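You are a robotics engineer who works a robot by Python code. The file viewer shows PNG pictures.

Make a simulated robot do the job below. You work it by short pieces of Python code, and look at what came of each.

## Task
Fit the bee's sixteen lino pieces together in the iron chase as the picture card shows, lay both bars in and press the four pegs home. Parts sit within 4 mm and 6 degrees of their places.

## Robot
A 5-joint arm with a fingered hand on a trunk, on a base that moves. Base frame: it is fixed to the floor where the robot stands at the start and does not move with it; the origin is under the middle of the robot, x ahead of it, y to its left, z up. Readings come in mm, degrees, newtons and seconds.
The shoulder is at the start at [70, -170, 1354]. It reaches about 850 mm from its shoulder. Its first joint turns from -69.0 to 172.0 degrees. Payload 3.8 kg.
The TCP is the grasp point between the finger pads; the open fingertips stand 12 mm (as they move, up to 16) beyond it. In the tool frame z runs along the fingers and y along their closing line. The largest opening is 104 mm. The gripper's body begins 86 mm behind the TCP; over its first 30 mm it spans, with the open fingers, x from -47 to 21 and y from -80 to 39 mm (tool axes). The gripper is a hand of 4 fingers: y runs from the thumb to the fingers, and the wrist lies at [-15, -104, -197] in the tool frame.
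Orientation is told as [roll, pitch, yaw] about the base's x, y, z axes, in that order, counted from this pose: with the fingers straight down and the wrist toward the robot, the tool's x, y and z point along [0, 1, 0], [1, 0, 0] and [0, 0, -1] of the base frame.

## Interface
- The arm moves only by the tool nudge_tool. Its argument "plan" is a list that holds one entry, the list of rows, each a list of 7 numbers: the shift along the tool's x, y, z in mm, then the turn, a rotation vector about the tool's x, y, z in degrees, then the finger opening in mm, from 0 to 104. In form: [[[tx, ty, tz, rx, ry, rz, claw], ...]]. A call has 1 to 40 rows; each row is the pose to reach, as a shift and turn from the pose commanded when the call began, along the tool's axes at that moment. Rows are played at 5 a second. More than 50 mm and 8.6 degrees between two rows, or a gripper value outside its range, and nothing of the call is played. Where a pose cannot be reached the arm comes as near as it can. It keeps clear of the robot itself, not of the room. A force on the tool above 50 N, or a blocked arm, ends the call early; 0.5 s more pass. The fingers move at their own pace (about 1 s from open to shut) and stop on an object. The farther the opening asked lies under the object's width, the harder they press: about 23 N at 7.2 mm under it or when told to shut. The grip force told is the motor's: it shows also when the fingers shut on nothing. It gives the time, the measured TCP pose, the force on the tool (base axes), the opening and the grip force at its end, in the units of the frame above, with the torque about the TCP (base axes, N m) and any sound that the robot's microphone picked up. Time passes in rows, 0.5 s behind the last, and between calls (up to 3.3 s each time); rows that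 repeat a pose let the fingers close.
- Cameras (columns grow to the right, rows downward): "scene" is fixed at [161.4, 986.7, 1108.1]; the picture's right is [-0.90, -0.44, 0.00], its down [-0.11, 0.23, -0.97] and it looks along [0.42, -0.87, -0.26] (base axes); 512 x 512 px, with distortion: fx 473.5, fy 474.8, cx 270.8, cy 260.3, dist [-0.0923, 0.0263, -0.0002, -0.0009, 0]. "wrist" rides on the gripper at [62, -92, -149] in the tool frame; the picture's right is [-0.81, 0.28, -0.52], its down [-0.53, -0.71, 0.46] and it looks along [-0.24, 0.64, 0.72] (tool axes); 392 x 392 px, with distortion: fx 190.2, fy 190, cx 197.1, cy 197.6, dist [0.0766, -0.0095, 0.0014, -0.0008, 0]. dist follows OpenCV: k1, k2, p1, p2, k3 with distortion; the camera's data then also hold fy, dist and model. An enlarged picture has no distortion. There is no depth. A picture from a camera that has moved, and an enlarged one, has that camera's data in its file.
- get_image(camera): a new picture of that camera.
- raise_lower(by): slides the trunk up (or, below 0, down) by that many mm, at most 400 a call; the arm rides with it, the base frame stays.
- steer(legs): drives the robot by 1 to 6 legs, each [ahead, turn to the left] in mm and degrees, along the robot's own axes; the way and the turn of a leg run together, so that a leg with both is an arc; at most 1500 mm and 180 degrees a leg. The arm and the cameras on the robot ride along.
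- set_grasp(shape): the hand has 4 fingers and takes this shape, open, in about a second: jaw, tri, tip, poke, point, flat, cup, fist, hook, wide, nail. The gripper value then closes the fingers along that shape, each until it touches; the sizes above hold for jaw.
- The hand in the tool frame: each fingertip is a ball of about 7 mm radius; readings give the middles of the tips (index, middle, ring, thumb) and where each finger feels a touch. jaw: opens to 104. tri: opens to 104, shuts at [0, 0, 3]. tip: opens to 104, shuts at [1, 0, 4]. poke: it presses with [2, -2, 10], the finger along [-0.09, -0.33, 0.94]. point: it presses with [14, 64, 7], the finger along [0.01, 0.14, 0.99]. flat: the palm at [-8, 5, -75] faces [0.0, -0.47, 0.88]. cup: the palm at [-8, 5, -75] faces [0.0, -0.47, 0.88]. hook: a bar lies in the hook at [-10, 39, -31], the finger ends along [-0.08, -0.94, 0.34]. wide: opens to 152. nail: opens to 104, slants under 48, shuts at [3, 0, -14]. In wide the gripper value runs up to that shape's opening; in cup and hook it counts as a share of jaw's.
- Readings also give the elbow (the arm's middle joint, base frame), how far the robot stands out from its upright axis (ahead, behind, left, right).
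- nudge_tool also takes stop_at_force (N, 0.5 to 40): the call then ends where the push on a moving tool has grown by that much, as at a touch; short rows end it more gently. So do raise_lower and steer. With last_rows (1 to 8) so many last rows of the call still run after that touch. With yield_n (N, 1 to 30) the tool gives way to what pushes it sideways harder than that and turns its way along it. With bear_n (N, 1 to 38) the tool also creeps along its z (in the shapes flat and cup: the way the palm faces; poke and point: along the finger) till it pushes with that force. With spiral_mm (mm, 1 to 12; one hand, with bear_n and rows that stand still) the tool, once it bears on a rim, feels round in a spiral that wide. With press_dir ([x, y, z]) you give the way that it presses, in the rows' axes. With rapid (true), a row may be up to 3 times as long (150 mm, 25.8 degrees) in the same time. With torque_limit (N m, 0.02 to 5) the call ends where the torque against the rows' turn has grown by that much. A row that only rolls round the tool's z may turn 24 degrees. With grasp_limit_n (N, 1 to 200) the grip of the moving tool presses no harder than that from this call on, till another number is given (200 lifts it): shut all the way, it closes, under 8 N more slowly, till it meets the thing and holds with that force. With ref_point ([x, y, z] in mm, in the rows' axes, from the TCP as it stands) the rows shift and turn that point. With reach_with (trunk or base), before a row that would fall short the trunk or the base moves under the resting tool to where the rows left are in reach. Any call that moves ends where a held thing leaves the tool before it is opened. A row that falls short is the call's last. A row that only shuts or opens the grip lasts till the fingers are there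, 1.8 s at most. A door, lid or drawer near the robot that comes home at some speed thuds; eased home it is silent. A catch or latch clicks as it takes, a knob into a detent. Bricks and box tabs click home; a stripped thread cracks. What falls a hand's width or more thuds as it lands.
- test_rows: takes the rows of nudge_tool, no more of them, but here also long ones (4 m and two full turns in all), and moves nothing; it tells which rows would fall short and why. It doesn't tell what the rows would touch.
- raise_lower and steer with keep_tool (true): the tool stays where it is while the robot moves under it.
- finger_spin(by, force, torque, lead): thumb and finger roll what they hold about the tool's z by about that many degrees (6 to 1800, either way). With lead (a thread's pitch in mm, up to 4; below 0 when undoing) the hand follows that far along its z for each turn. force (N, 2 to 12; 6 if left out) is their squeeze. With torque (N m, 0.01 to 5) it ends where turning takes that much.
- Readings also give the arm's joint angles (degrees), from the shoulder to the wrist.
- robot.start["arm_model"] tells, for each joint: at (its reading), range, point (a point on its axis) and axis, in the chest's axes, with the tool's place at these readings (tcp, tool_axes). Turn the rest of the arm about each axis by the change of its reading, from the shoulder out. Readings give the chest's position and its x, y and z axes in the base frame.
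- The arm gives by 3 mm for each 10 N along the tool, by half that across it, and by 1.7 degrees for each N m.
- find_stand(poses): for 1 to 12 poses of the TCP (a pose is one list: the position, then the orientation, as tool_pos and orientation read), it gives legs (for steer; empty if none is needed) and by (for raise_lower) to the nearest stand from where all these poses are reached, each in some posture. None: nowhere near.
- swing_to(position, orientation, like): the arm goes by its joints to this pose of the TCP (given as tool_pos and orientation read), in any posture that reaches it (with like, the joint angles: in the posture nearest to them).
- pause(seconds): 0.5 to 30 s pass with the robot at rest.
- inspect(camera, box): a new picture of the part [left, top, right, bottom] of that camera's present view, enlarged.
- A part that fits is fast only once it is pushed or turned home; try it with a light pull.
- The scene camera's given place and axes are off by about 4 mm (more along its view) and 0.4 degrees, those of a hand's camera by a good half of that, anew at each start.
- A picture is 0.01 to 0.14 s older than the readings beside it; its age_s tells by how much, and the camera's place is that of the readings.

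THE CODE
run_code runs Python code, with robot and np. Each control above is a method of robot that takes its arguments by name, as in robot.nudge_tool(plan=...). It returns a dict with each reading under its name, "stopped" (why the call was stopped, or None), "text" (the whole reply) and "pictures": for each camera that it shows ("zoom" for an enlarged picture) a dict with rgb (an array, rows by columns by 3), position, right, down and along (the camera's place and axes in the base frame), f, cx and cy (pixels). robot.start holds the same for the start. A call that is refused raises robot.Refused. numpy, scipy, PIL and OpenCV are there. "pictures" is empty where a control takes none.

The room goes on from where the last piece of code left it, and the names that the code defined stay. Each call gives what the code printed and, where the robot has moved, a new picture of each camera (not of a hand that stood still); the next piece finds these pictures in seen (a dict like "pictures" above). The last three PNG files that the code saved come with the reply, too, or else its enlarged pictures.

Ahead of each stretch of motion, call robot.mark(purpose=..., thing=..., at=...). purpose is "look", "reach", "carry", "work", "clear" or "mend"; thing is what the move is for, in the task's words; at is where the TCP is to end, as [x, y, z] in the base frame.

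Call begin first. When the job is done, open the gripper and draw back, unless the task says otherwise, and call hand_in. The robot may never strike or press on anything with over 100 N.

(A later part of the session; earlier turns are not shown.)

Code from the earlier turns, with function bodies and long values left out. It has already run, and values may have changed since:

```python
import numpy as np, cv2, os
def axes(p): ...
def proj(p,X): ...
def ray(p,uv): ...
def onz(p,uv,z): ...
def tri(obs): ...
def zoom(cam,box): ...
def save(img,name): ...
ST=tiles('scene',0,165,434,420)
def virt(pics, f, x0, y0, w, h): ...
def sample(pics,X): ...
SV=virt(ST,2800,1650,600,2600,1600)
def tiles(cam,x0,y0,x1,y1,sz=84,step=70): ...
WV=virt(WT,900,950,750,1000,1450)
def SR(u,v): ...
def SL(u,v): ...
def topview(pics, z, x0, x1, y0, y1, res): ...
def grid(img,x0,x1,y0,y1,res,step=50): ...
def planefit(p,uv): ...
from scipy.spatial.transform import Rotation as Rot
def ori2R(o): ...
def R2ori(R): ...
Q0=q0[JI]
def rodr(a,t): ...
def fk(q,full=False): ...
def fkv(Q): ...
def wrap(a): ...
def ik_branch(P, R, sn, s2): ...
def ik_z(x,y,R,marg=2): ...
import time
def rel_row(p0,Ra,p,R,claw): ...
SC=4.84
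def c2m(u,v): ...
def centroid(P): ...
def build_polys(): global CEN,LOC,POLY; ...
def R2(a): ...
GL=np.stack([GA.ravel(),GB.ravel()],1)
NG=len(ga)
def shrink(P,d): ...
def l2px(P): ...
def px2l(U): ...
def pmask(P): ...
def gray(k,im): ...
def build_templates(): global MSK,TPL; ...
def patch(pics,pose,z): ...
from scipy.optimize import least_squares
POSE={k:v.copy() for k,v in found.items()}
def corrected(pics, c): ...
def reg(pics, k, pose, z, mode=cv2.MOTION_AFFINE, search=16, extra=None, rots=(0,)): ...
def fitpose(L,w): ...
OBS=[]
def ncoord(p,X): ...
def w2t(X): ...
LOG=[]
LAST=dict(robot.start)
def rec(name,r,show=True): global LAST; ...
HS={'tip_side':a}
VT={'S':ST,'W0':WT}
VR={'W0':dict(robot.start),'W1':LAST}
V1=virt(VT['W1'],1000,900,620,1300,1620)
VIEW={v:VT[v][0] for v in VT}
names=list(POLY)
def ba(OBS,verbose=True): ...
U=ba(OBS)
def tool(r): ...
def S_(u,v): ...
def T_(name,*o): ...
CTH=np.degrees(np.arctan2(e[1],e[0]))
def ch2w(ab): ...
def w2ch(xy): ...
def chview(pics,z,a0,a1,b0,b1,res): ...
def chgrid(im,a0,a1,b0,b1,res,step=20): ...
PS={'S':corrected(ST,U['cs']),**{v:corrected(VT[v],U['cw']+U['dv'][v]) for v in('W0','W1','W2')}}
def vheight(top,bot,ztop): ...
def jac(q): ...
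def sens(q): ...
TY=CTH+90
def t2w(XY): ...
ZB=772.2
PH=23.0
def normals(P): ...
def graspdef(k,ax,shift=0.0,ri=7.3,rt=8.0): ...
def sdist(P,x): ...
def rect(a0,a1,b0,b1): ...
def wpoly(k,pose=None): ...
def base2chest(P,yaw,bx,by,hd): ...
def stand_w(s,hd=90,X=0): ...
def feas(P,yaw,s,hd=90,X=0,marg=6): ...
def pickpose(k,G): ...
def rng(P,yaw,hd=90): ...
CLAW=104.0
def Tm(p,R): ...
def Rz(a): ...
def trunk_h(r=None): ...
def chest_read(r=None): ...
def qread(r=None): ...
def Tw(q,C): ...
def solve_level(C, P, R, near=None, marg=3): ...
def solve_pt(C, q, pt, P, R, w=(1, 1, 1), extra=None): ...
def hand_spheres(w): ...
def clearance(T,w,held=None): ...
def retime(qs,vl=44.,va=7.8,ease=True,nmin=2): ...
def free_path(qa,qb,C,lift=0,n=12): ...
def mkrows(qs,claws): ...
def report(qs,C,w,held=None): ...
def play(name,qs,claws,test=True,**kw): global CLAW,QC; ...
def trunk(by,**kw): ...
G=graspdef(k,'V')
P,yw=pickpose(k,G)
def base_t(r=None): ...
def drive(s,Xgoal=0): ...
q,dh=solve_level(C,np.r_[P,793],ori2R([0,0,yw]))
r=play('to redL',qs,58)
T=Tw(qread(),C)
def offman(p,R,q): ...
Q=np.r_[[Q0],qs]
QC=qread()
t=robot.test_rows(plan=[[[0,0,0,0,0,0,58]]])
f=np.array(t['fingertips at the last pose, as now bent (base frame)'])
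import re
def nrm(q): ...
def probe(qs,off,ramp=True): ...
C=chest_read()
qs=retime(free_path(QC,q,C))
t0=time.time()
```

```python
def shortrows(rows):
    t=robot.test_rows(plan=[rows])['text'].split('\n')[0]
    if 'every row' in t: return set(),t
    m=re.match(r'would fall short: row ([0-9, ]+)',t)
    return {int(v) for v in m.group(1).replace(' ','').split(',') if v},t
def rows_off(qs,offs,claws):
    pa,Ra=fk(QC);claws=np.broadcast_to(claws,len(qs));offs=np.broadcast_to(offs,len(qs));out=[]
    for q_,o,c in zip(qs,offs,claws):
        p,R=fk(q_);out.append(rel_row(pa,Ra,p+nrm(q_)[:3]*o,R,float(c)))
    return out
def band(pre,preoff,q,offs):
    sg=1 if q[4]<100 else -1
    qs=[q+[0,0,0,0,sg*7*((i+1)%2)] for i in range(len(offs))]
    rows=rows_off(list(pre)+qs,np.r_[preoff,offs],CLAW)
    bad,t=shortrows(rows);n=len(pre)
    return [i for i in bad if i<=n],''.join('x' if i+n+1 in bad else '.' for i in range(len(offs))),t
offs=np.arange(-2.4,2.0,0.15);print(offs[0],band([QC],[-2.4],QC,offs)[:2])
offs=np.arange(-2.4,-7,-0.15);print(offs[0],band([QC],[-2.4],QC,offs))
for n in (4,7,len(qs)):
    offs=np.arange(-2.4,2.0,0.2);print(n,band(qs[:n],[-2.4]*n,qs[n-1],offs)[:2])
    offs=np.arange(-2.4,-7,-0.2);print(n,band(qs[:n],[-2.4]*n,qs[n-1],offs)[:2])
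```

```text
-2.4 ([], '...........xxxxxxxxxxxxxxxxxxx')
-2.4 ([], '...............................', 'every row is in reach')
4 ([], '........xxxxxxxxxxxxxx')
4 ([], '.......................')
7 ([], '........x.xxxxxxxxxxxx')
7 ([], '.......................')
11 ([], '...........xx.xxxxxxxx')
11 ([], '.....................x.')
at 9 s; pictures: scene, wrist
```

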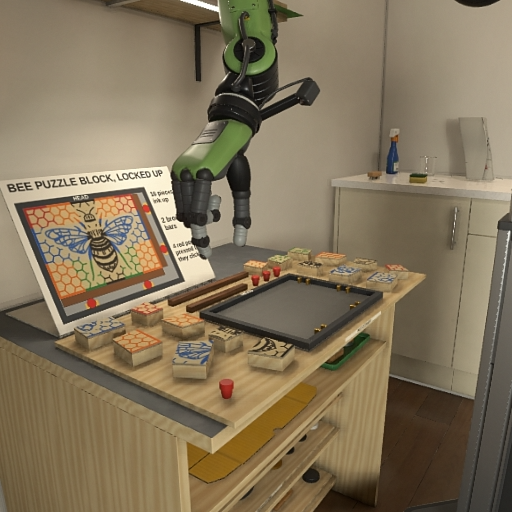

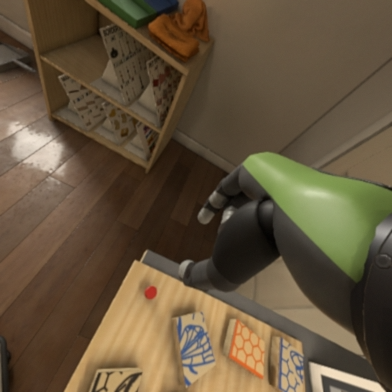

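```python
offs=np.arange(-2.4,-16,-0.4);print(offs[0],band([QC],[-2.4],QC,offs)[:2])
for n in (2,3,4,7,len(qs)):
    offs=np.arange(-2.4,-13,-0.4);print(n,band(qs[:n],[-2.4]*n,qs[n-1],offs)[:2])
for off in (-2.5,-3,-3.5,-4,-4.5,-5,-5.5,-6,-7):
    o=np.r_[off/2,[off]*(len(qs)-1)]
    print(off,shortrows(rows_off(qs,o,58))[0])
qf=retime(free_path(QC,q,C),vl=22,va=4)
for off in (0,-.5,-1,-1.5,-2,-3,-4,-5,-6,-7,-8):
    print('fine',off,shortrows(rows_off(qf,off,58))[0])
```

```text
-2.4 ([], '.............xxxxxxxxxxxxxxxxxxxxx')
2 ([], '............xxxxxxxxxxxxxxx')
3 ([], '...........x.xxxxxxxxxxxxxx')
4 ([], '..........x.xxxxxxxxxxxxxxx')
7 ([], '............xxxxxxxxxxxxxxx')
11 ([], '..........xx.x.xxxxxxxxxxxx')
-2.5 set()
-3 set()
-3.5 set()
-4 {3}
-4.5 {9, 3}
-5 {9, 3}
-5.5 {2, 3, 4, 8, 9, 10}
-6 {2, 3, 4, 8, 9, 10, 11}
-7 {2, 3, 4, 5, 6, 7, 8, 9, 10, 11}
fine 0 {4, 5, 6, 7, 10, 11, 12, 13, 14, 15, 16, 17, 18, 19}
fine -0.5 {5, 6, 7, 11, 12, 13, 14, 16, 17, 18, 19}
fine -1 {6, 13, 16, 17, 18, 19}
fine -1.5 {16, 18, 19}
fine -2 set()
fine -3 set()
fine -4 set()
fine -5 {1, 3, 9}
fine -6 {1, 2, 3, 4, 8, 9, 10}
fine -7 {1, 2, 3, 4, 5, 6, 7, 8, 9, 10, 11, 12, 14, 15}
fine -8 {1, 2, 3, 4, 5, 6, 7, 8, 9, 10, 11, 12, 13, 14, 15, 19}
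at 9 s; pictures: scene, wrist
```

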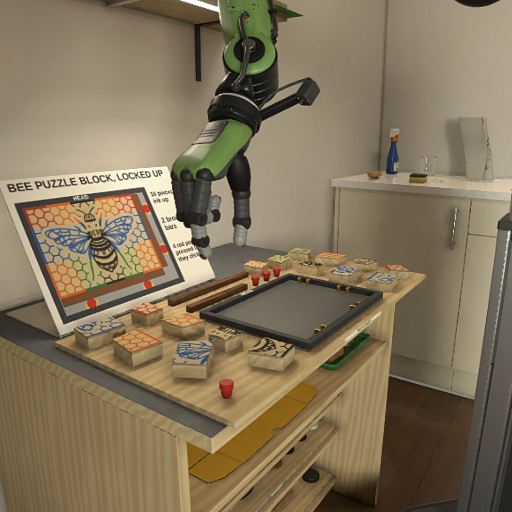

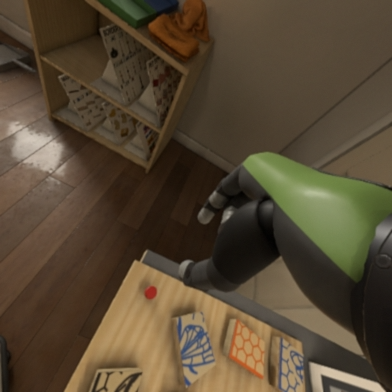

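```python
def static_band(pre,preoff,q,c0,step=0.45,n=14):
    up=c0+step*np.arange(n);dn=c0-step*np.arange(n)
    a=band(pre,preoff,q,up)[1];b=band(pre,preoff,q,dn)[1]
    fa=a.find('x');fb=b.find('x')
    hi=c0+step*(fa-.5) if fa>=0 else np.nan;lo=c0-step*(fb-.5) if fb>=0 else np.nan
    return lo,hi
o=np.linspace(-3.3,-3.3,1)
qs=retime(free_path(QC,q,C),vl=34,va=6)
offs=np.r_[-2,[-3.2]*(len(qs)-1)]
print(shortrows(rows_off(qs,offs,62))[0],shortrows(rows_off(qs,offs+.7,62))[0],shortrows(rows_off(qs,offs-.7,62))[0])
def play(name,qs,claws,offs=0.,test=True,**kw):
    global QC,CLAW
    rows=rows_off(qs,offs,claws)
    if test:
        bad,t=shortrows(rows)
        if bad: raise Exception(t)
    r=rec(name,robot.nudge_tool(plan=[rows],**kw));CLAW=rows[-1][6]
    dq=qread()-qs[-1];print('  dq',dq)
    for l in r['text'].split('\n'):
        if 'out of reach' in l or 'sound' in l or 'heard' in l: print('  !!',l)
    QC=qread()
    return r
r=play('to redL',qs,62,offs);print(r['text'])
print(static_band([],[],QC,0))
```

```text
set() set() {3}
to redL t 11.0 stop None pos [624.4, 464.2, 934.2] ori [5.3, 0.9, 82.2] F [0.0, 0.3, -0.8] w 61.2 ff 0.1
  dq [ -0.54  12.28  20.31 -14.29  13.03]
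  !! out of reach, approached as far as the arm can: row 8 (row 8: the arm can't take that pose from this posture; short by 23.0 mm and 1.0 degrees)
t: 11.0
tool_pos: [624.4, 464.2, 934.2]
orientation: [5.3, 0.9, 82.2]
wrist_force: [0.0, 0.3, -0.8]
torque: [0.0, 0.02, 0.04]
gripper_width: 61.2
finger_force: 0.1
shape: tip
fingertips: [[0.3, 38.1, 4.2], [-8.4, -2.2, -46.8], [-25.5, -6.6, -56.5], [-0.3, -39.1, 3.2]]
joint angles: [-53.4, 95.3, 0.0, 81.9, 0.0, 12.8, 97.8]
elbow: [548.6, 199.4, 1348.4]
out of reach, approached as far as the arm can: row 8 (row 8: the arm can't take that pose from this posture; short by 23.0 mm and 1.0 degrees)
joints allow a turn about the tool's z of: [0.0, 0.0]
trunk travel left (down, up): [-806.0, 134.0]
robot x, y, heading: [27.8, 163.9, 81.3]
stands out: [441.0, 272.0, 309.0, 619.0]
chest position: [29.2, 167.7, 1353.8]
chest axes: [[0.1501, 0.9887, -0.0004], [-0.9887, 0.1501, 0.0], [0.0, 0.0004, 1.0]]
(-0.675, 5.175)
at 11 s; pictures: scene, wrist
```

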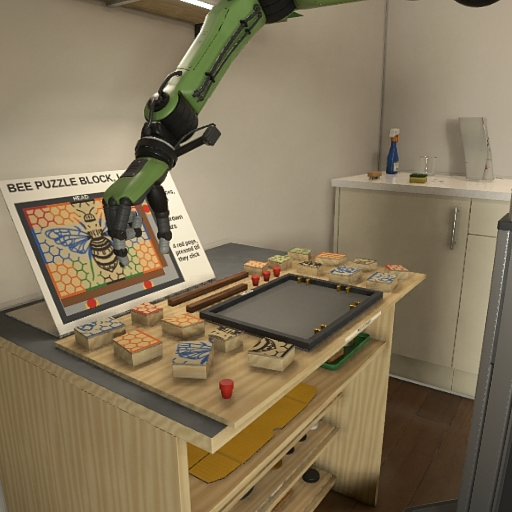

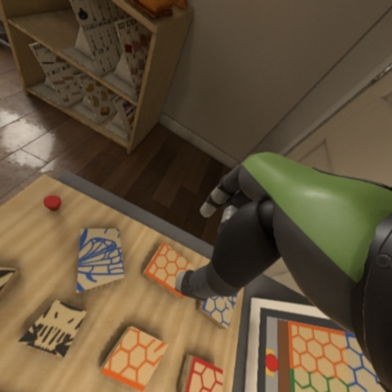

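```python
def tiles_for(cam,pts,margin=6,sz=None,ref=None):
    ref=ref or robot.get_image(camera=cam)['pictures'][cam]
    N=512 if cam=='scene' else 392
    sz=sz or (84 if cam=='scene' else 80)
    uv=proj(ref,pts);fr=((np.array(pts)-ref['position'])@ref['along'])>20
    uv=uv[fr&(uv>-10).all(1)&(uv<N+10).all(1)]
    cells=set();st=sz-14;xs=np.unique(np.r_[np.arange(0,N-sz,st),N-sz])
    for u in uv:
        for du in (-margin,margin):
            for dv in (-margin,margin):
                cells.add((int(xs[np.abs(xs+sz/2-u[0]-du).argmin()]),int(xs[np.abs(xs+sz/2-u[1]-dv).argmin()])))
    return [zoom(cam,[x,y,x+sz,y+sz]) for x,y in sorted(cells)]
ZP={k:ZB+PH for k in names}
def piecepts(ks): return np.concatenate([np.c_[np.r_[wpoly(k),[POSE[k][:2]]],np.full(5,ZP[k])] for k in ks])
def rescale(s):
    global SC
    SC=SC/s;build_polys();build_templates()
ks=['redL','orTR','thor','biL','orBR','tail','boL']
VT['W3']=tiles_for('wrist',piecepts(ks));VR['W3']=LAST;VIEW['W3']=VT['W3'][0]
pics=corrected(VT['W3'],U['cw'])
OBS=[o for o in OBS if o[1] not in('thor','abd')]
for v in ('S','W0','W1'):
    for k in ('thor','abd'):
        if (v,k)==('W0','thor'):continue
        cc,w,fr=reg(PS[v],k,POSE[k],ZP[k],search=3);OBS.append((v,k,ncoord(PS[v][0],w)))
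for k in ks:
    try:
        cc,w,fr=reg(pics,k,POSE[k],ZP[k],search=8);p_,s=fitpose(LOC[k]*0.7,w)
    except Exception as e: print(k,'fail');continue
    print(k,round(cc,3),round(fr,2),p_-POSE[k],round(s,4))
    if cc>0.96 and fr>0.5: OBS.append(('W3',k,ncoord(pics[0],w)))
U=ba(OBS)
for n_,r_ in LOG: print(n_,r_['chest position'],r_['tool_pos'],Tw(qread(r_),chest_read(r_))[:3,3]-r_['tool_pos'])
print(sorted(os.listdir('.'))[-12:])
```

```text
redL 0.986 0.64 [1.15 1.68 0.04] 0.9915
orTR 0.995 1.0 [1.65 1.58 0.12] 0.9863
thor 0.998 1.0 [2.33 1.4  0.02] 0.9844
biL 0.978 1.0 [2.15 0.79 0.06] 0.988
orBR 0.65 1.0 [1.47 0.96 0.61] 0.9876
tail 1.0 0.06 [2.29 0.56 0.16] 1.0089
boL 0.355 1.0 [ 1.88  1.37 -1.96] 0.9947
rms 0.3063266188225552 cs [-1.18  1.38 -5.38 -0.07  0.32 -0.26] cw [-1.69 -5.83  1.03 -0.07 -0.12  0.17] z 793.6441781185957 sc [0.9972, 0.9998]
{'W0': array([-0.54,  0.2 ,  0.7 , -0.04, -0.04, -0.01]), 'W1': array([ 0.52,  0.37,  0.49,  0.01,  0.05, -0.02]), 'W2': array([-0.43, -0.53, -0.15,  0.02,  0.01, -0.01]), 'W3': array([ 0.28, -0.46, -1.03,  0.  , -0.02,  0.06])}
sd [2.19 2.31 3.01 0.02 0.14 0.04 1.81 1.83 1.8  0.09 0.09 0.11 2.48 0.   0.   2.17 2.16 0.18]
shape [0.1, -0.5, 1352.4] [407.5, -257.2, 1029.0] [ 0.03 -1.09 -0.4 ]
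steer [-0.0, -2.2, 1354.0] [473.4, 91.6, 1029.1] [-0.46 -0.27 -0.72]
steer [0.5, -1.8, 1354.0] [331.2, 349.4, 1027.2] [ 0.15 -0.66  0.93]
steer [29.4, 168.4, 1354.4] [345.4, 531.7, 1026.4] [0.21 0.51 1.73]
to redL [29.1, 165.7, 1354.1] [440.5, 537.8, 983.4] [-0.    0.97  0.59]
to redL [29.2, 167.7, 1353.8] [624.4, 464.2, 934.2] [-1.69  1.43  0.04]
['pics', 'printed.txt', 'sv.png', 'sv_c.png', 'sv_card.png', 'sv_l.png', 'sv_r.png', 'tips.png', 'top.png', 'v1.png', 'ws.png', 'wv.png']
at 11 s; pictures: 243_zoom.png, 244_zoom.png, 245_zoom.png
```

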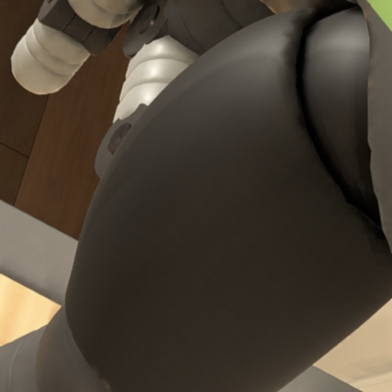

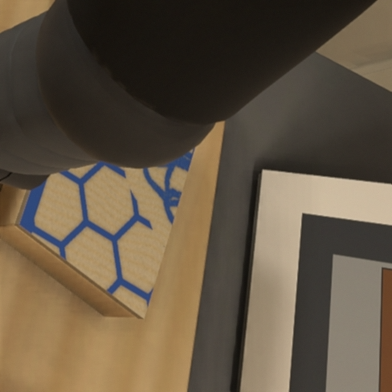

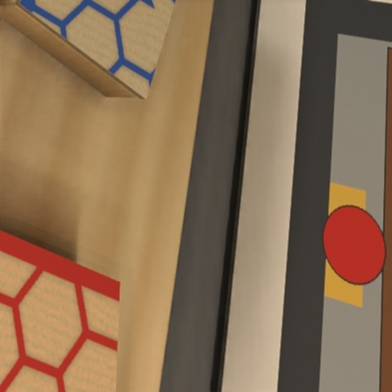

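```python
def scan(qs,claws,offs,**kw):
    out=[]
    for o in offs:
        oo=o*np.minimum(1,(np.arange(len(qs))+1)/2)
        out.append(len(shortrows(rows_off(qs,oo,claws))[0]))
    return out
C=chest_read()
POSE={k:U['P'][k].copy() for k in names};ZP={k:U['z'] for k in names}
k='redL';P,yw=pickpose(k,G)
q,dh=solve_level(C,np.r_[P,792],ori2R([0,0,yw]))
qs=retime(free_path(QC,q,C),vl=18,va=4);report(qs,C,60)
oo=np.arange(-1,6.1,0.5);sc_=scan(qs,62,oo);print(list(zip(oo.tolist(),sc_)))
good=oo[np.array(sc_)==0];o=good.mean();print(o)
r=play('to redL',qs,62,o*np.minimum(1,(np.arange(len(qs))+1)/2));print(r['text'])
print(static_band([],[],QC,0))
```

```text
rows 11 lowest [922.0, 920.0, 917.0, 915.0, 912.0, 910.0, 908.0, 906.0, 904.0, 903.0, 902.0] card 136.0 tilt 5.0 elbow X,z max 512.0 1348.0
[(-1.0, 3), (-0.5, 0), (0.0, 0), (0.5, 0), (1.0, 0), (1.5, 0), (2.0, 0), (2.5, 0), (3.0, 0), (3.5, 0), (4.0, 1), (4.5, 2), (5.0, 8), (5.5, 9), (6.0, 10)]
1.5
to redL t 14.1 stop None pos [721.7, 353.7, 910.6] ori [-0.3, 0.1, 79.0] F [0.2, -0.6, -0.4] w 61.2 ff 0.1
  dq [-0.02 -0.13  0.56 -0.87 -0.15]
t: 14.1
tool_pos: [721.7, 353.7, 910.6]
orientation: [-0.3, 0.1, 79.0]
wrist_force: [0.2, -0.6, -0.4]
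torque: [0.01, -0.01, 0.02]
gripper_width: 61.2
finger_force: 0.1
shape: tip
fingertips: [[0.3, 38.1, 4.2], [-8.4, -2.2, -46.8], [-25.5, -6.6, -56.5], [-0.3, -39.1, 3.2]]
joint angles: [-52.9, 83.6, 0.0, 61.8, 0.0, 26.6, 85.3]
elbow: [540.1, 146.2, 1306.9]
joints allow a turn about the tool's z of: [0.0, 0.0]
trunk travel left (down, up): [-806.0, 134.0]
robot x, y, heading: [27.8, 163.9, 81.3]
stands out: [347.0, 272.0, 309.0, 714.0]
chest position: [28.7, 164.9, 1352.7]
chest axes: [[0.1501, 0.9887, 0.0], [-0.9887, 0.1501, 0.0003], [0.0003, -0.0001, 1.0]]
(-2.9250000000000003, 3.825)
at 14 s; pictures: scene, wrist
```

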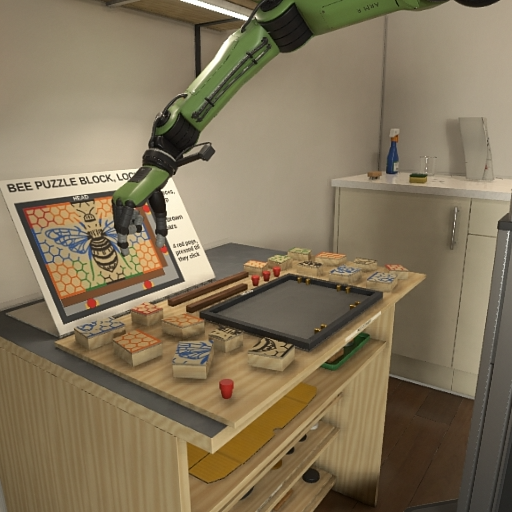

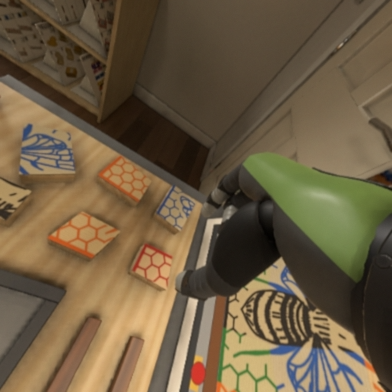

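```python
ks=['redL','orTR','thor','biL','orBR','boL']
def tipsw(r=None):
    r=r or LAST;p,R=tool(r);return np.array(r['fingertips'])[[0,3]]@R.T+p
VT['W4']=tiles_for('wrist',np.r_[piecepts(ks),tipsw()]);VR['W4']=LAST;VIEW['W4']=VT['W4'][0]
pics=corrected(VT['W4'],U['cw'])
for k in ks:
    try:
        cc,w,fr=reg(pics,k,POSE[k],ZP[k],search=8);p_,s=fitpose(LOC[k]*0.7,w)
    except Exception as e: print(k,'fail');continue
    print(k,round(cc,3),round(fr,2),p_-POSE[k],round(s,4))
    if cc>0.96 and fr>0.5: OBS.append(('W4',k,ncoord(pics[0],w)))
U=ba(OBS)
HS['S4']=tiles_for('scene',tipsw(),margin=12)
def lookat(pics,X,span,n=500):
    p0=pics[0];o=np.array(p0['position']);a=X-o;d=np.linalg.norm(a);a/=d
    rt=np.array(p0['right'])-a*(a@p0['right']);rt/=np.linalg.norm(rt)
    vc=dict(position=o,right=rt,down=np.cross(a,rt),along=a,f=n*d/span,cx=n/2,cy=n/2)
    uu,vv=np.meshgrid(np.arange(n),np.arange(n));v=ray(vc,np.stack([uu.ravel(),vv.ravel()],1))
    vc['rgb']=sample(pics,o+v*d).reshape(n,n,3);return vc
def tipviews(wp,sp,tips,span=36):
    out=[];vs=[]
    for pics in (wp,sp):
        row=[]
        for X,rr in zip(tips,(7,8)):
            v=lookat(pics,X,span);im=np.clip(v['rgb']*1.3,0,255).astype(np.uint8).copy()
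            cv2.circle(im,(250,250),int(rr*500/span),(0,255,255),1);cv2.drawMarker(im,(250,250),(0,255,255),0,10);row.append(im);vs.append(v)
        out.append(np.concatenate(row,1))
    save(np.concatenate(out,0),'tips.png');return vs
TV=tipviews(corrected(VT['W4'],U['cw']+U['dv']['W4']),corrected(HS['S4'],U['cs']),tipsw())
print(tipsw())
```

```text
redL 0.976 1.0 [ 0.98 -1.19  0.08] 0.9955
orTR 0.985 1.0 [ 1.03 -1.08 -0.08] 0.9954
thor 0.997 0.46 [ 1.07 -1.06 -0.06] 0.9999
biL 0.997 1.0 [ 1.16 -1.17 -0.05] 0.9988
orBR 0.989 1.0 [ 1.   -1.37  0.01] 0.9971
boL 0.982 1.0 [ 0.87 -1.48 -0.  ] 0.9969
rms 0.31816232029512326 cs [-2.55  1.3  -6.54 -0.06  0.34 -0.25] cw [-0.98 -6.21  1.08 -0.08 -0.07  0.17] z 793.4778660122261 sc [0.999, 1.0018]
{'W0': array([-0.51,  0.22,  0.68, -0.05, -0.04, -0.  ]), 'W1': array([ 0.67,  0.46,  0.46, -0.01,  0.02, -0.01]), 'W2': array([-0.57, -0.42, -0.17,  0.01, -0.  ,  0.  ]), 'W3': array([ 0.64, -0.12, -0.93, -0.01, -0.01,  0.05]), 'W4': array([-0.3 , -0.55,  0.  ,  0.04,  0.04, -0.02])}
sd [1.9  2.28 2.26 0.01 0.12 0.04 1.62 1.67 1.8  0.08 0.08 0.1  2.46 0.   0.   1.73 1.68 0.16]
[[728.7  391.15 906.33]
 [714.55 315.25 907.47]]
at 14 s; pictures: tips.png
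```

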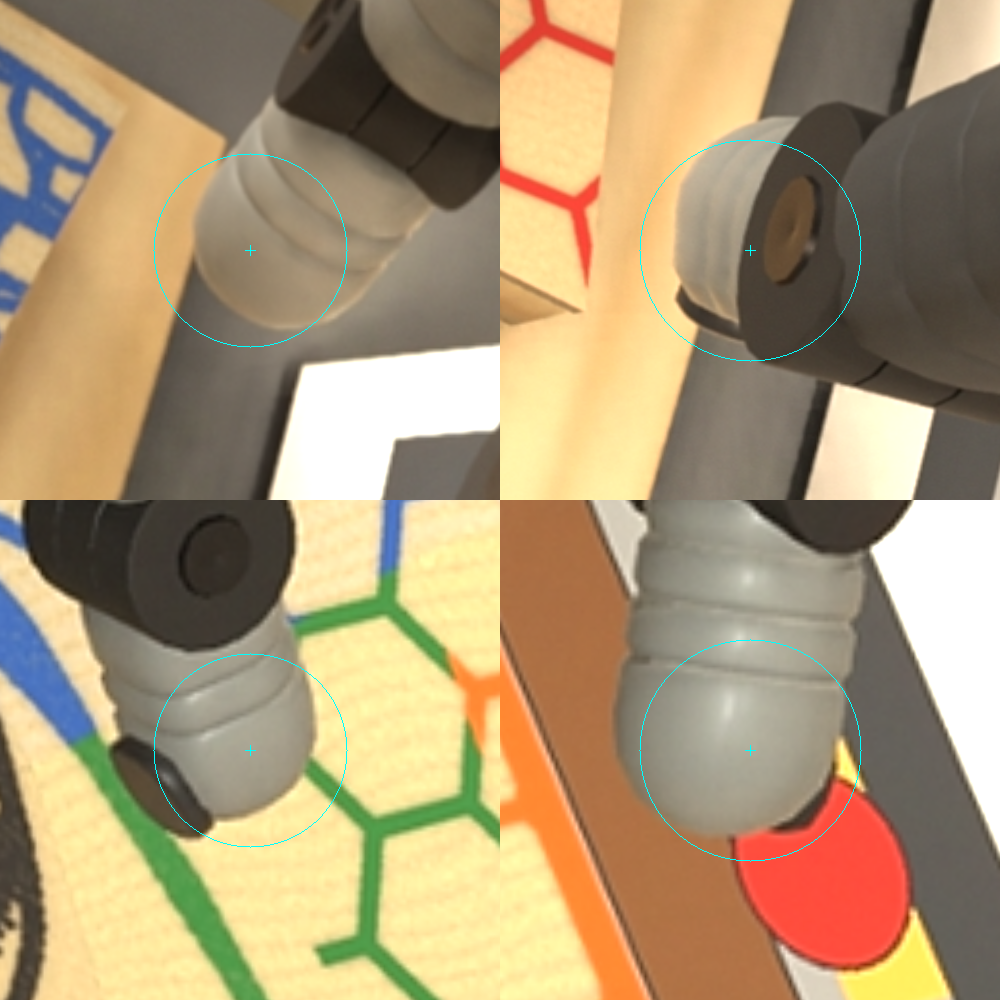

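```python
Xi,ei=tri([(TV[0],(289,234)),(TV[2],(219,225))]);Xt,et=tri([(TV[1],(288,232)),(TV[3],(226,224))])
print(Xi,ei,Xt,et,np.linalg.norm(Xi-Xt),Xi-tipsw()[0],Xt-tipsw()[1])
# nominal mount from the readings
RN=np.mean([axes(VT[v][0])@tool(VR[v])[1] for v in VR],0);u_,s_,v_=np.linalg.svd(RN);RN=u_@v_
CN=np.mean([tool(VR[v])[1].T@(VT[v][0]['position']-tool(VR[v])[0]) for v in VR],0);print(RN.round(4).tolist(),CN)
CN=np.array([62,-92,-149.])
cam=corrected([VT['W4'][0]],U['cw']+U['dv']['W4'])[0]
RCT=(RN.T@Rot.from_rotvec(U['cw'][3:],degrees=True).as_matrix()).T   # rows: camera axes in tool frame
Rt=axes(cam).T@RCT
ft=np.array(LAST['fingertips'])[[0,3]]
ci=ft[0]+Rt.T@(cam['position']-Xi);ct=ft[1]+Rt.T@(cam['position']-Xt);print(ci,ct,'as cw:',RN@((ci+ct)/2-CN))
```

```text
[730.55 392.34 908.3 ] [[-1.1, 0.4], [-0.9, -0.7]] [715.99 316.5  909.64] [[-4.1, 1.6], [-3.9, -2.0]] 77.22720307848193 [1.85 1.19 1.97] [1.44 1.25 2.17]
[[-0.8104, 0.2752, -0.5172], [-0.5329, -0.7131, 0.4556], [-0.2434, 0.6448, 0.7245]] [  61.98  -92.32 -148.53]
[  67.    -88.7  -148.35] [  66.47  -88.68 -148.18] as cw: [-3.31 -4.55  1.51]
at 14 s; pictures: none, as the robot has not moved
```

```python
CWT=RN@((ci+ct)/2-CN)
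def ba(OBS,verbose=True):
    vs=sorted({o[0] for o in OBS if o[0]!='S'})
    def unpack(x):
        return dict(cs=x[0:6],cw=x[6:12],z=x[12],sc=x[13:15],P={k:x[15+3*i:18+3*i] for i,k in enumerate(names)},dv={v:x[63+6*i:69+6*i] for i,v in enumerate(vs)})
    def res(x):
        u=unpack(x);r=[u['cs'][:2]/4,u['cs'][2:3]/7,u['cs'][3:]/0.4,(u['cw'][:3]-CWT)/0.1,u['cw'][3:]/0.25,[(u['sc'][0]-u['sc'][1])/0.002]]
        cams={'S':corrected([VIEW['S']],u['cs'])[0]}
        for v in vs:
            cams[v]=corrected([VIEW[v]],u['cw']+u['dv'][v])[0];r+= [u['dv'][v][:3]/0.9,u['dv'][v][3:]/0.06]
        for v,k,nc in OBS:
            p=u['P'][k];w=np.c_[(LOC[k]*0.7*u['sc'])@R2(p[2]).T+p[:2],np.full(len(nc),u['z'])]
            r.append((ncoord(cams[v],w)-nc).ravel()*(2800/0.5 if v=='S' else 1000/0.5))
        return np.concatenate(r)
    x0=np.r_[np.zeros(12),791,1,1,np.concatenate([POSE[k] for k in names]),np.zeros(6*len(vs))]
    s=least_squares(res,x0,loss='soft_l1',f_scale=2)
    u=unpack(s.x)
    if verbose:
        print('rms',np.sqrt((s.fun**2).mean()),'cs',u['cs'],'cw',u['cw'],'z',u['z'],'sc',u['sc'].round(4).tolist());print(u['dv'])
    return u
U=ba(OBS)
POSE={k:U['P'][k].copy() for k in names};ZP={k:U['z'] for k in names};CS=U['cs'].copy();CW=U['cw'].copy()
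RCT=(RN.T@Rot.from_rotvec(CW[3:],degrees=True).as_matrix()).T;CCT=CN+RN.T@CW[:3]
PS={'S':corrected(ST,CS),**{v:corrected(VT[v],CW+U['dv'][v]) for v in U['dv']}}
CV={'S':corrected([SV],CS)[0],'W0':corrected([WV],CW+U['dv']['W0'])[0],'W1':corrected([V1],CW+U['dv']['W1'])[0]}
a=T_('chase TL outer top',S_(926+300,205+700),(CV['W1'],(735,498)))
b=T_('chase TR outer top',S_(352+1400,295+380),(CV['W0'],(321,492)))
c=T_('chase BR outer top',S_(917+1400,407+380),(CV['W1'],(190,1419)))
T_('board FR',S_(2577,683),(CV['W0'],(250,1389)))
PG={}
PG['peg1']=T_('peg1',S_(1560,695),(CV['W0'],(234,330)),(CV['W1'],(918,914)))
PG['peg2']=T_('peg2',S_(1624,670),(CV['W0'],(313,392)))
PG['peg3']=T_('peg3',S_(1685,645),(CV['W0'],(390,453)))
PG['peg4']=T_('peg4',S_(1386,1322),(CV['W1'],(229,136)))
ZW=np.mean([a[2],b[2],c[2]])
def edge_offsets(pics,segs,z,frame=None,rng_=3.0):
    # segs: list of (p0,p1) in chase coords; returns per segment offset along left normal at both ends
    out=[]
    for p0,p1 in segs:
        p0=np.array(p0,float);p1=np.array(p1,float);e=(p1-p0)/np.linalg.norm(p1-p0);n=np.array([-e[1],e[0]])
        s=np.arange(-rng_-1,rng_+1,0.1);t=np.linspace(0,1,40)
        pts=p0+t[:,None,None]*(p1-p0)+s[None,:,None]*n
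        w=ch2w(pts.reshape(-1,2));im=sample(pics,np.c_[w,np.full(len(w),z)]).reshape(len(t),len(s),3)
        from scipy.ndimage import gaussian_filter1d
        if (im.sum(2)<1).mean()>0.05: out.append((np.nan,0));continue
        g=np.abs(gaussian_filter1d(np.median(im,0),2,axis=0,order=1)).sum(1);g[:10]=0;g[-10:]=0
        i=g.argmax();out.append((s[i],g[i]))
    return np.array(out)
SEG=[((10,12),(60,12)),((150,12),(200,12)),((10,0),(60,0)),((150,0),(200,0)),((0,-10),(0,-50)),((0,-150),(0,-200)),((284.4,-170),(284.4,-205)),((284.4,-70),(284.4,-110)),((85,-212.4),(130,-212.4)),((220,-212.4),(270,-212.4)),((-12,-10),(-12,-50)),((-12,-150),(-12,-200)),((296.4,-70),(296.4,-110)),((10,-224.4),(60,-224.4)),((220,-224.4),(270,-224.4))]
CO=a[:2]+R2(CTH)@[12,-12]
for v in('S','W1'):
    print(v,edge_offsets(PS[v],SEG,ZW).T.round(1).tolist())
print(ZW)
```

```text
rms 0.30686139292910497 cs [-1.7   2.74 -3.77 -0.06  0.39 -0.23] cw [-3.3  -4.56  1.52 -0.11 -0.03  0.21] z 792.0886955831375 sc [0.9969, 0.9991]
{'W0': array([-0.29,  0.49,  0.9 , -0.04, -0.02,  0.  ]), 'W1': array([ 1.02,  0.47,  0.85, -0.01,  0.01, -0.01]), 'W2': array([-0.4 , -0.68,  0.04,  0.02, -0.  , -0.  ]), 'W3': array([ 0.54, -0.16, -1.  , -0.  , -0.01,  0.04]), 'W4': array([-0.5 , -0.97, -0.28,  0.03,  0.02, -0.02])}
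chase TL outer top [636.54 307.74 784.24] [582.51 400.71 784.24] [[-0.3, -0.3], [-0.2, 0.1]]
chase TR outer top [589.85   3.09 783.84] [582.56  92.5  783.84] [[1.3, 1.1], [0.6, -1.3]]
chase BR outer top [355.53  39.28 784.18] [345.46  92.74 784.18] [[-0.0, -0.0], [-0.1, 0.0]]
board FR [ 297.3  -189.17  768.98] [ 322.55 -141.89  768.98] [[0.7, 0.0], [0.6, -1.0]]
peg1 [637.03  79.83 789.92] [617.55 175.52 789.92] [[0.4, 1.2], [-1.3, -0.7], [1.4, 0.6]]
peg2 [630.85  37.42 790.07] [617.88 132.66 790.07] [[-0.2, -0.2], [-0.1, 0.2]]
peg3 [624.09  -4.9  790.49] [617.62  89.81 790.49] [[-0.5, -0.4], [-0.2, 0.5]]
peg4 [453.48 515.21 790.26] [370.1  578.02 790.26] [[0.4, 0.3], [0.2, -0.1]]
S [[2.4, 0.2, 0.3, 0.9, -0.2, -0.6, 1.1, 1.2, -0.8, -1.1, 0.1, 0.1, 1.4, -0.2, -0.1], [21.3, 21.1, 6.0, 4.9, 5.1, 10.6, 3.6, 5.9, 10.2, 3.4, 11.6, 14.3, 18.7, 3.4, 2.8]]
W1 [[0.2, -0.1, 0.1, 0.9, -1.3, -1.4, -0.7, -0.5, -0.8, -1.1, -0.7, -1.0, 0.2, 0.1, -1.1], [20.8, 24.5, 8.9, 9.5, 10.7, 10.5, 18.6, 33.6, 10.2, 16.2, 16.8, 17.0, 16.1, 12.4, 9.7]]
784.0862141404706
at 14 s; pictures: none, as the robot has not moved
```

```python
CO=ch2w([-1.0,0.2])[0];ZW=784.3;ZB=769.0;ZF=772.2;ZT=ZF+23.1
Cold=None
PEGS={k:v[:2].copy() for k,v in PG.items()}
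KS=0.998
def setcam(pics,pos,A):
    out=[]
    for p in pics:
        q=dict(p);q['position']=pos;q['right'],q['down'],q['along']=A;out.append(q)
    return out
def handmask(cam,T,w,pose,z,grow=2.5):
    # mask (in patch pixels) of what the fingers do not hide
    h=w/2
    caps=[([1,h+7,4],[1,h+12,-14],8.3),([1,h+12,-14],[3,h*0.5+35,-45],10),([0,-h-8,3],[2,-h-8,-18],9.5),([2,-h-8,-18],[6,-h*0.6-18,-50],11),([6,-h*0.6-18,-50],[3,-42,-85],17),([-9,-3,-47],[-10,5,-25],8),([-10,5,-25],[-10,33,-29],9)]
    wp=GL@R2(pose[2]).T+pose[:2];X=np.c_[wp,np.full(len(wp),z)];o=np.array(cam['position']);d=X-o;L=np.linalg.norm(d,axis=1);d/=L[:,None]
    ok=np.ones(len(X),bool)
    for a,b,r in caps:
        for t in np.linspace(0,1,6):
            c=T[:3,:3]@(np.array(a)*(1-t)+np.array(b)*t)+T[:3,3]-o
            s=np.minimum(d@c,L-3);ok&=np.linalg.norm(c-d*s[:,None],axis=1)>r+grow*(1 if c@c<150**2 else .3)
    return (ok.reshape(NG,NG)*255).astype(np.uint8)
def cam2tool(cam):
    R=axes(cam).T@RCT;return Tm(np.array(cam['position'])-R@CCT,R)
def tool2cam(T): return T[:3,3]+T[:3,:3]@CCT,RCT@T[:3,:3].T
def visible(ks,ref):
    out=[]
    for k in ks:
        X=np.r_[POSE[k][:2],ZP[k]];uv=proj(ref,X)[0]
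        if (X-ref['position'])@ref['along']>50 and (uv>8).all() and (uv<384).all() and np.linalg.norm(X-ref['position'])<430: out.append((np.linalg.norm(X-ref['position']),k))
    return [k for d,k in sorted(out)]
def locate(ks=None,extra=None,nmax=6,verbose=True,skip=()):
    global WP,TT
    ref=robot.get_image(camera='wrist')['pictures']['wrist']
    ks=visible([k for k in (ks or names) if k not in skip],ref)[:nmax]
    pts=piecepts(ks) if ks else np.zeros((0,3))
    if extra is not None: pts=np.r_[pts,extra]
    raw=tiles_for('wrist',pts,ref=ref);pics=corrected(raw,CW);cam0=pics[0];T0=cam2tool(cam0);w=LAST['gripper_width'];obs=[]
    for k in ks:
        try:
            m=handmask(cam0,T0,w,POSE[k],ZP[k])
            if (m&MSK[k]).sum()<0.4*MSK[k].sum(): continue
            cc,X,fr=reg(pics,k,POSE[k],ZP[k],search=5,extra=m,mode=cv2.MOTION_AFFINE)
        except Exception as e: continue
        if cc>0.94 and fr>0.4: obs.append((k,ncoord(cam0,X),min(1,fr)**2))
        elif verbose: print('  skip',k,round(cc,2),round(fr,2))
    def f(x):
        c=corrected([cam0],x)[0];r=[x[:3]/1.5,x[3:]/0.08]
        for k,nc,wt in obs:
            X=np.c_[LOC[k]*0.7*KS@R2(POSE[k][2]).T+POSE[k][:2],np.full(4,ZP[k])];r.append((ncoord(c,X)-nc).ravel()*1000*wt)
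        return np.concatenate(r)
    s=least_squares(f,np.zeros(6),loss='soft_l1')
    WP=corrected(pics,s.x);TT=cam2tool(WP[0])
    if verbose: print('locate',[(o[0],round(float(np.abs(s.fun[6+8*i:14+8*i]).max()),1)) for i,o in enumerate(obs)],'tool',TT[:3,3],R2ori(TT[:3,:3]),'vs reading',TT[:3,3]-LAST['tool_pos'])
    return TT
def ceff(T=None): T=TT if T is None else T;return T@np.linalg.inv(Tm(*fk(QC)))
def measure(pics,k,guess,z,mask=None,search=6,rots=(0,)):
    cc,X,fr=reg(pics,k,guess,z,search=search,extra=mask,rots=rots,mode=cv2.MOTION_EUCLIDEAN);p,s=fitpose(LOC[k]*0.7,X)
    return p,cc,fr
T=locate()
k='redL';P,yw=pickpose(k,G);print(P,yw)
C=ceff();q,dh=solve_level(C,np.r_[P,ZP[k]-1],ori2R([0,0,yw]),QC);print(q-QC,dh)
```

```text
locate [('orTR', 0.4), ('redL', 0.2), ('orBR', 0.4), ('boL', 0.4), ('biL', 0.4)] tool [721.73 353.7  910.63] [-0.19  0.17 79.08] vs reading [0.03 0.   0.03]
[722.48 354.81] 79.15735087679047
[ 0.15  0.08 -0.3   0.49  0.13] -121.24485269706905
at 14 s; pictures: 289_zoom.png, 290_zoom.png, 291_zoom.png
```

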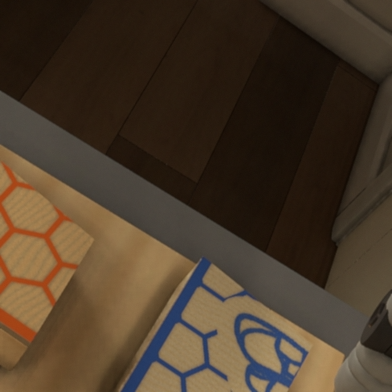

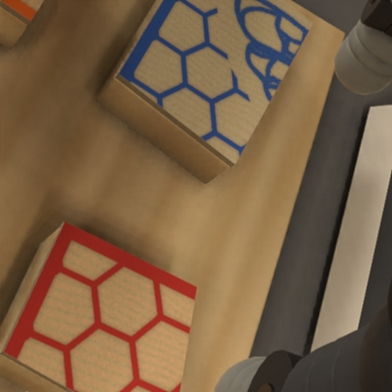

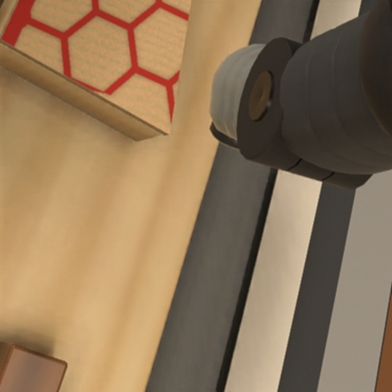

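```python
r=trunk(-119.3);print(r['text'])
T=locate()
def side(X,span=90,n=450,pics=None):
    t=pics or tiles_for('scene',[X],margin=int(span*0.25)+2)
    return lookat(corrected(t,CS),np.array(X,float),span,n)
def wview(X,span=110,n=450):
    t=tiles_for('wrist',[X+np.array(d) for d in [(0,0,0),(40,0,0),(-40,0,0),(0,40,0),(0,-40,0)]],margin=15)
    return lookat(corrected(t,CW),np.array(X,float),span,n)
def both(X,span=110,name='both.png',n=600):
    a=side(X,span,n);b=wview(X,span,n);save(np.concatenate([a['rgb'],b['rgb']],1)*1.25,name);return a,b
_=both(T[:3,3])
```

```text
trunk -119.3 t 16.0 stop None pos [721.8, 353.8, 792.3] ori [-0.3, 0.0, 79.0] F [-0.2, 0.3, 0.0] w 62.0 ff 0.1
t: 16.0
tool_pos: [721.8, 353.8, 792.3]
orientation: [-0.3, 0.0, 79.0]
wrist_force: [-0.2, 0.3, 0.0]
torque: [0.03, 0.04, 0.0]
gripper_width: 62.0
finger_force: 0.1
shape: tip
fingertips: [[0.1, 39.7, 4.3], [-8.4, -2.2, -46.8], [-25.5, -6.6, -56.5], [-0.3, -39.1, 3.2]]
touch: [[-0.6, 31.7, 4.3], -, -, -]
joint angles: [-52.9, 83.6, 0.0, 61.7, 0.0, 26.6, 85.3]
elbow: [539.5, 147.8, 1187.6]
trunk travel left (down, up): [-687.0, 253.0]
robot x, y, heading: [27.8, 163.9, 81.3]
stands out: [348.0, 272.0, 309.0, 714.0]
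chest position: [28.4, 166.5, 1233.9]
chest axes: [[0.1501, 0.9887, 0.0002], [-0.9887, 0.1501, 0.0], [0.0, -0.0002, 1.0]]
  skip redL 0.68 0.48
locate [('orTR', 0.5), ('orBR', 0.4), ('boL', 0.3), ('biL', 0.3)] tool [722.19 354.35 792.08] [-0.32  0.03 79.05] vs reading [ 0.39  0.55 -0.22]
at 16 s; pictures: scene, wrist, both.png
```

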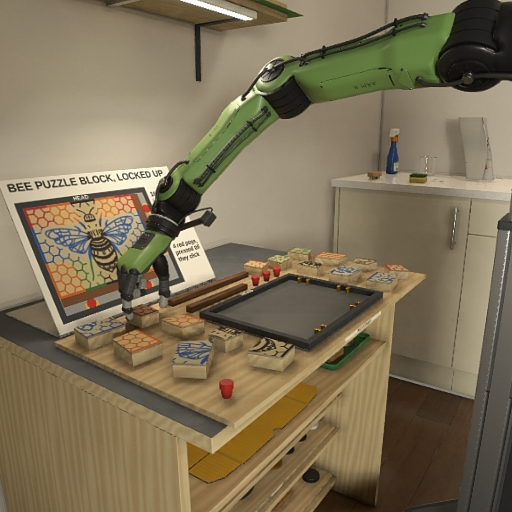

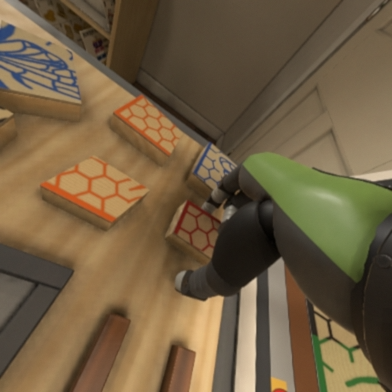

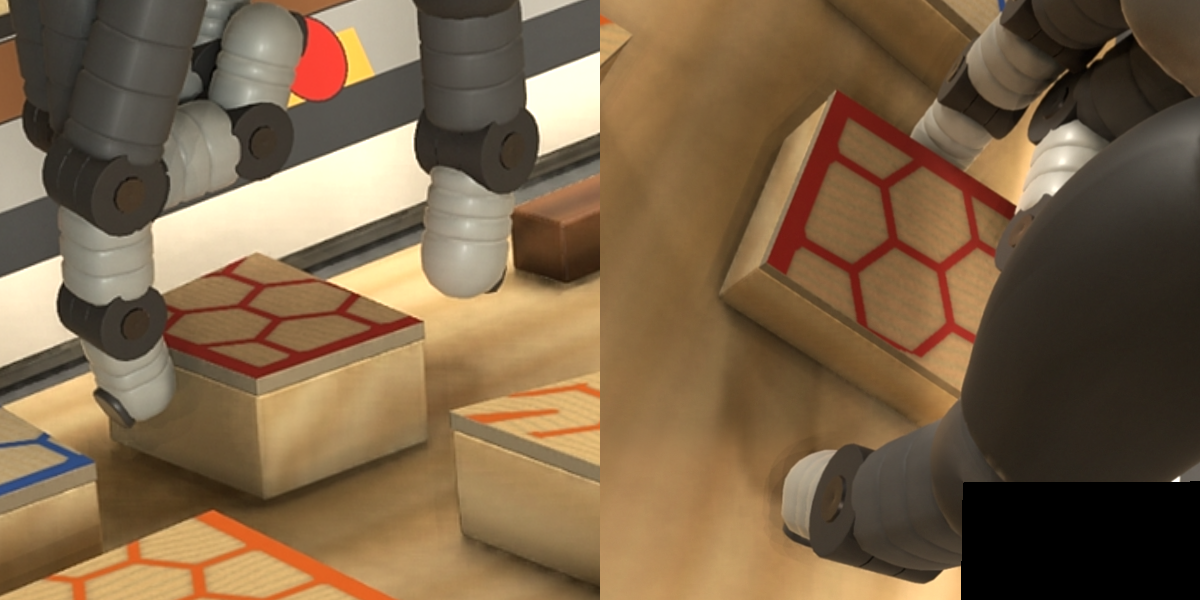

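```python
def stiles(ks_or_pts): 
    return corrected(tiles_for('scene',ks_or_pts,margin=8),CS)
sp=stiles(piecepts(['redL']))
print('before',POSE['redL'])
m=handmask(sp[0],TT,62,POSE['redL'],ZP['redL'])
print('scene',measure(sp,'redL',POSE['redL'],ZP['redL'],search=20,rots=(-10,-5,0,5,10)))
print('wrist',measure(WP,'redL',POSE['redL'],ZP['redL'],mask=handmask(WP[0],TT,62,POSE['redL']+[1,10,0],ZP['redL']),search=20,rots=(-10,-5,0,5,10)))
a=patch(sp,POSE['redL'],ZP['redL']);b=patch(WP,POSE['redL'],ZP['redL']);c=patch(PS['S'],POSE['redL'],ZP['redL'])
ims=[]
for im in (a,b,c):
    im=np.clip(im*1.3,0,255).astype(np.uint8).copy();cv2.polylines(im,[np.round(l2px(LOC['redL'])*16).astype(np.int32)],True,(0,255,255),1,cv2.LINE_AA,4);ims.append(im)
save(np.concatenate(ims,1),'p.png')
```

```text
before [722.37 354.23  -8.88]
scene (array([723.91, 364.27, -11.5 ]), 0.8120258351999036, np.float64(1.0))
wrist (array([723.51, 365.94, -10.81]), 0.9718895273489925, np.float64(0.6030570017354159))
at 16 s; pictures: p.png
```

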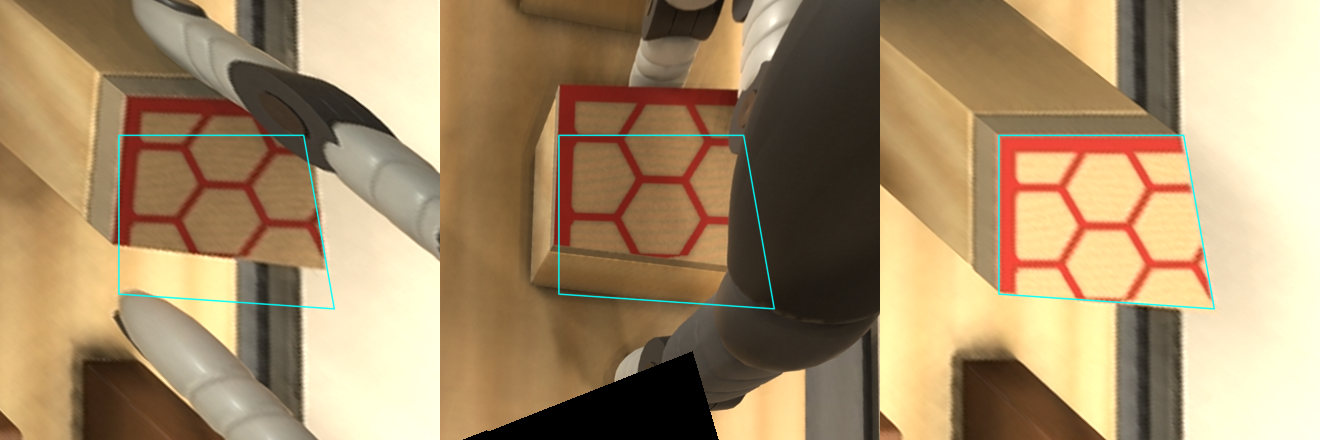

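```python
def grip(w,**kw):
    global CLAW
    r=rec('grip',robot.nudge_tool(plan=[[[0,0,0,0,0,0,float(w)]]],**kw));CLAW=w
    print('  tips',r['fingertips'][0],r['fingertips'][3],'touch',r.get('touch'));return r
r=grip(0,grasp_limit_n=10);print(r['text'])
T=locate(skip=['redL'],extra=piecepts(['redL']))
print('wrist',measure(WP,'redL',POSE['redL'],ZP['redL'],mask=handmask(WP[0],TT,41,POSE['redL'],ZP['redL']),search=14,rots=(-5,0,5)))
_=both(T[:3,3])
```

```text
grip t 19.1 stop None pos [720.6, 354.4, 790.4] ori [-0.3, 0.0, 79.0] F [0.3, -0.5, 0.1] w 40.7 ff 10.4
  tips [0.7, 35.7, 3.9] [0.3, -15.9, 2.7] touch [[0.1, 31.1, 4.3], None, None, [0.6, -10.4, 3.2]]
t: 19.1
tool_pos: [720.6, 354.4, 790.4]
orientation: [-0.3, 0.0, 79.0]
wrist_force: [0.3, -0.5, 0.1]
mean force: [0.09, 0.27, 0.04]
torque: [0.03, 0.0, 0.01]
gripper_width: 40.7
finger_force: 10.4
shape: tip
fingertips: [[0.7, 35.7, 3.9], [-9.5, -3.0, -49.1], [-25.4, -7.9, -56.4], [0.3, -15.9, 2.7]]
touch: [[0.1, 31.1, 4.3], -, -, [0.6, -10.4, 3.2]]
joint angles: [-52.9, 83.6, 0.0, 61.8, 0.0, 26.6, 85.2]
elbow: [538.0, 146.8, 1187.9]
joints allow a turn about the tool's z of: [0.0, 0.0]
trunk travel left (down, up): [-687.0, 253.0]
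robot x, y, heading: [27.8, 163.9, 81.3]
stands out: [346.0, 272.0, 309.0, 714.0]
chest position: [28.9, 166.7, 1233.8]
chest axes: [[0.1501, 0.9887, 0.0], [-0.9887, 0.1501, 0.0004], [0.0004, 0.0, 1.0]]
  skip boL 0.94 0.83
locate [('orTR', 0.4), ('orBR', 0.4), ('biL', 0.6)] tool [721.65 354.06 791.62] [-0.29  0.05 79.03] vs reading [ 1.05 -0.34  1.22]
wrist (array([723.04, 364.71,  -9.38]), 0.9967255396789939, np.float64(0.39477372847416903))
at 19 s; pictures: scene, wrist, both.png
```

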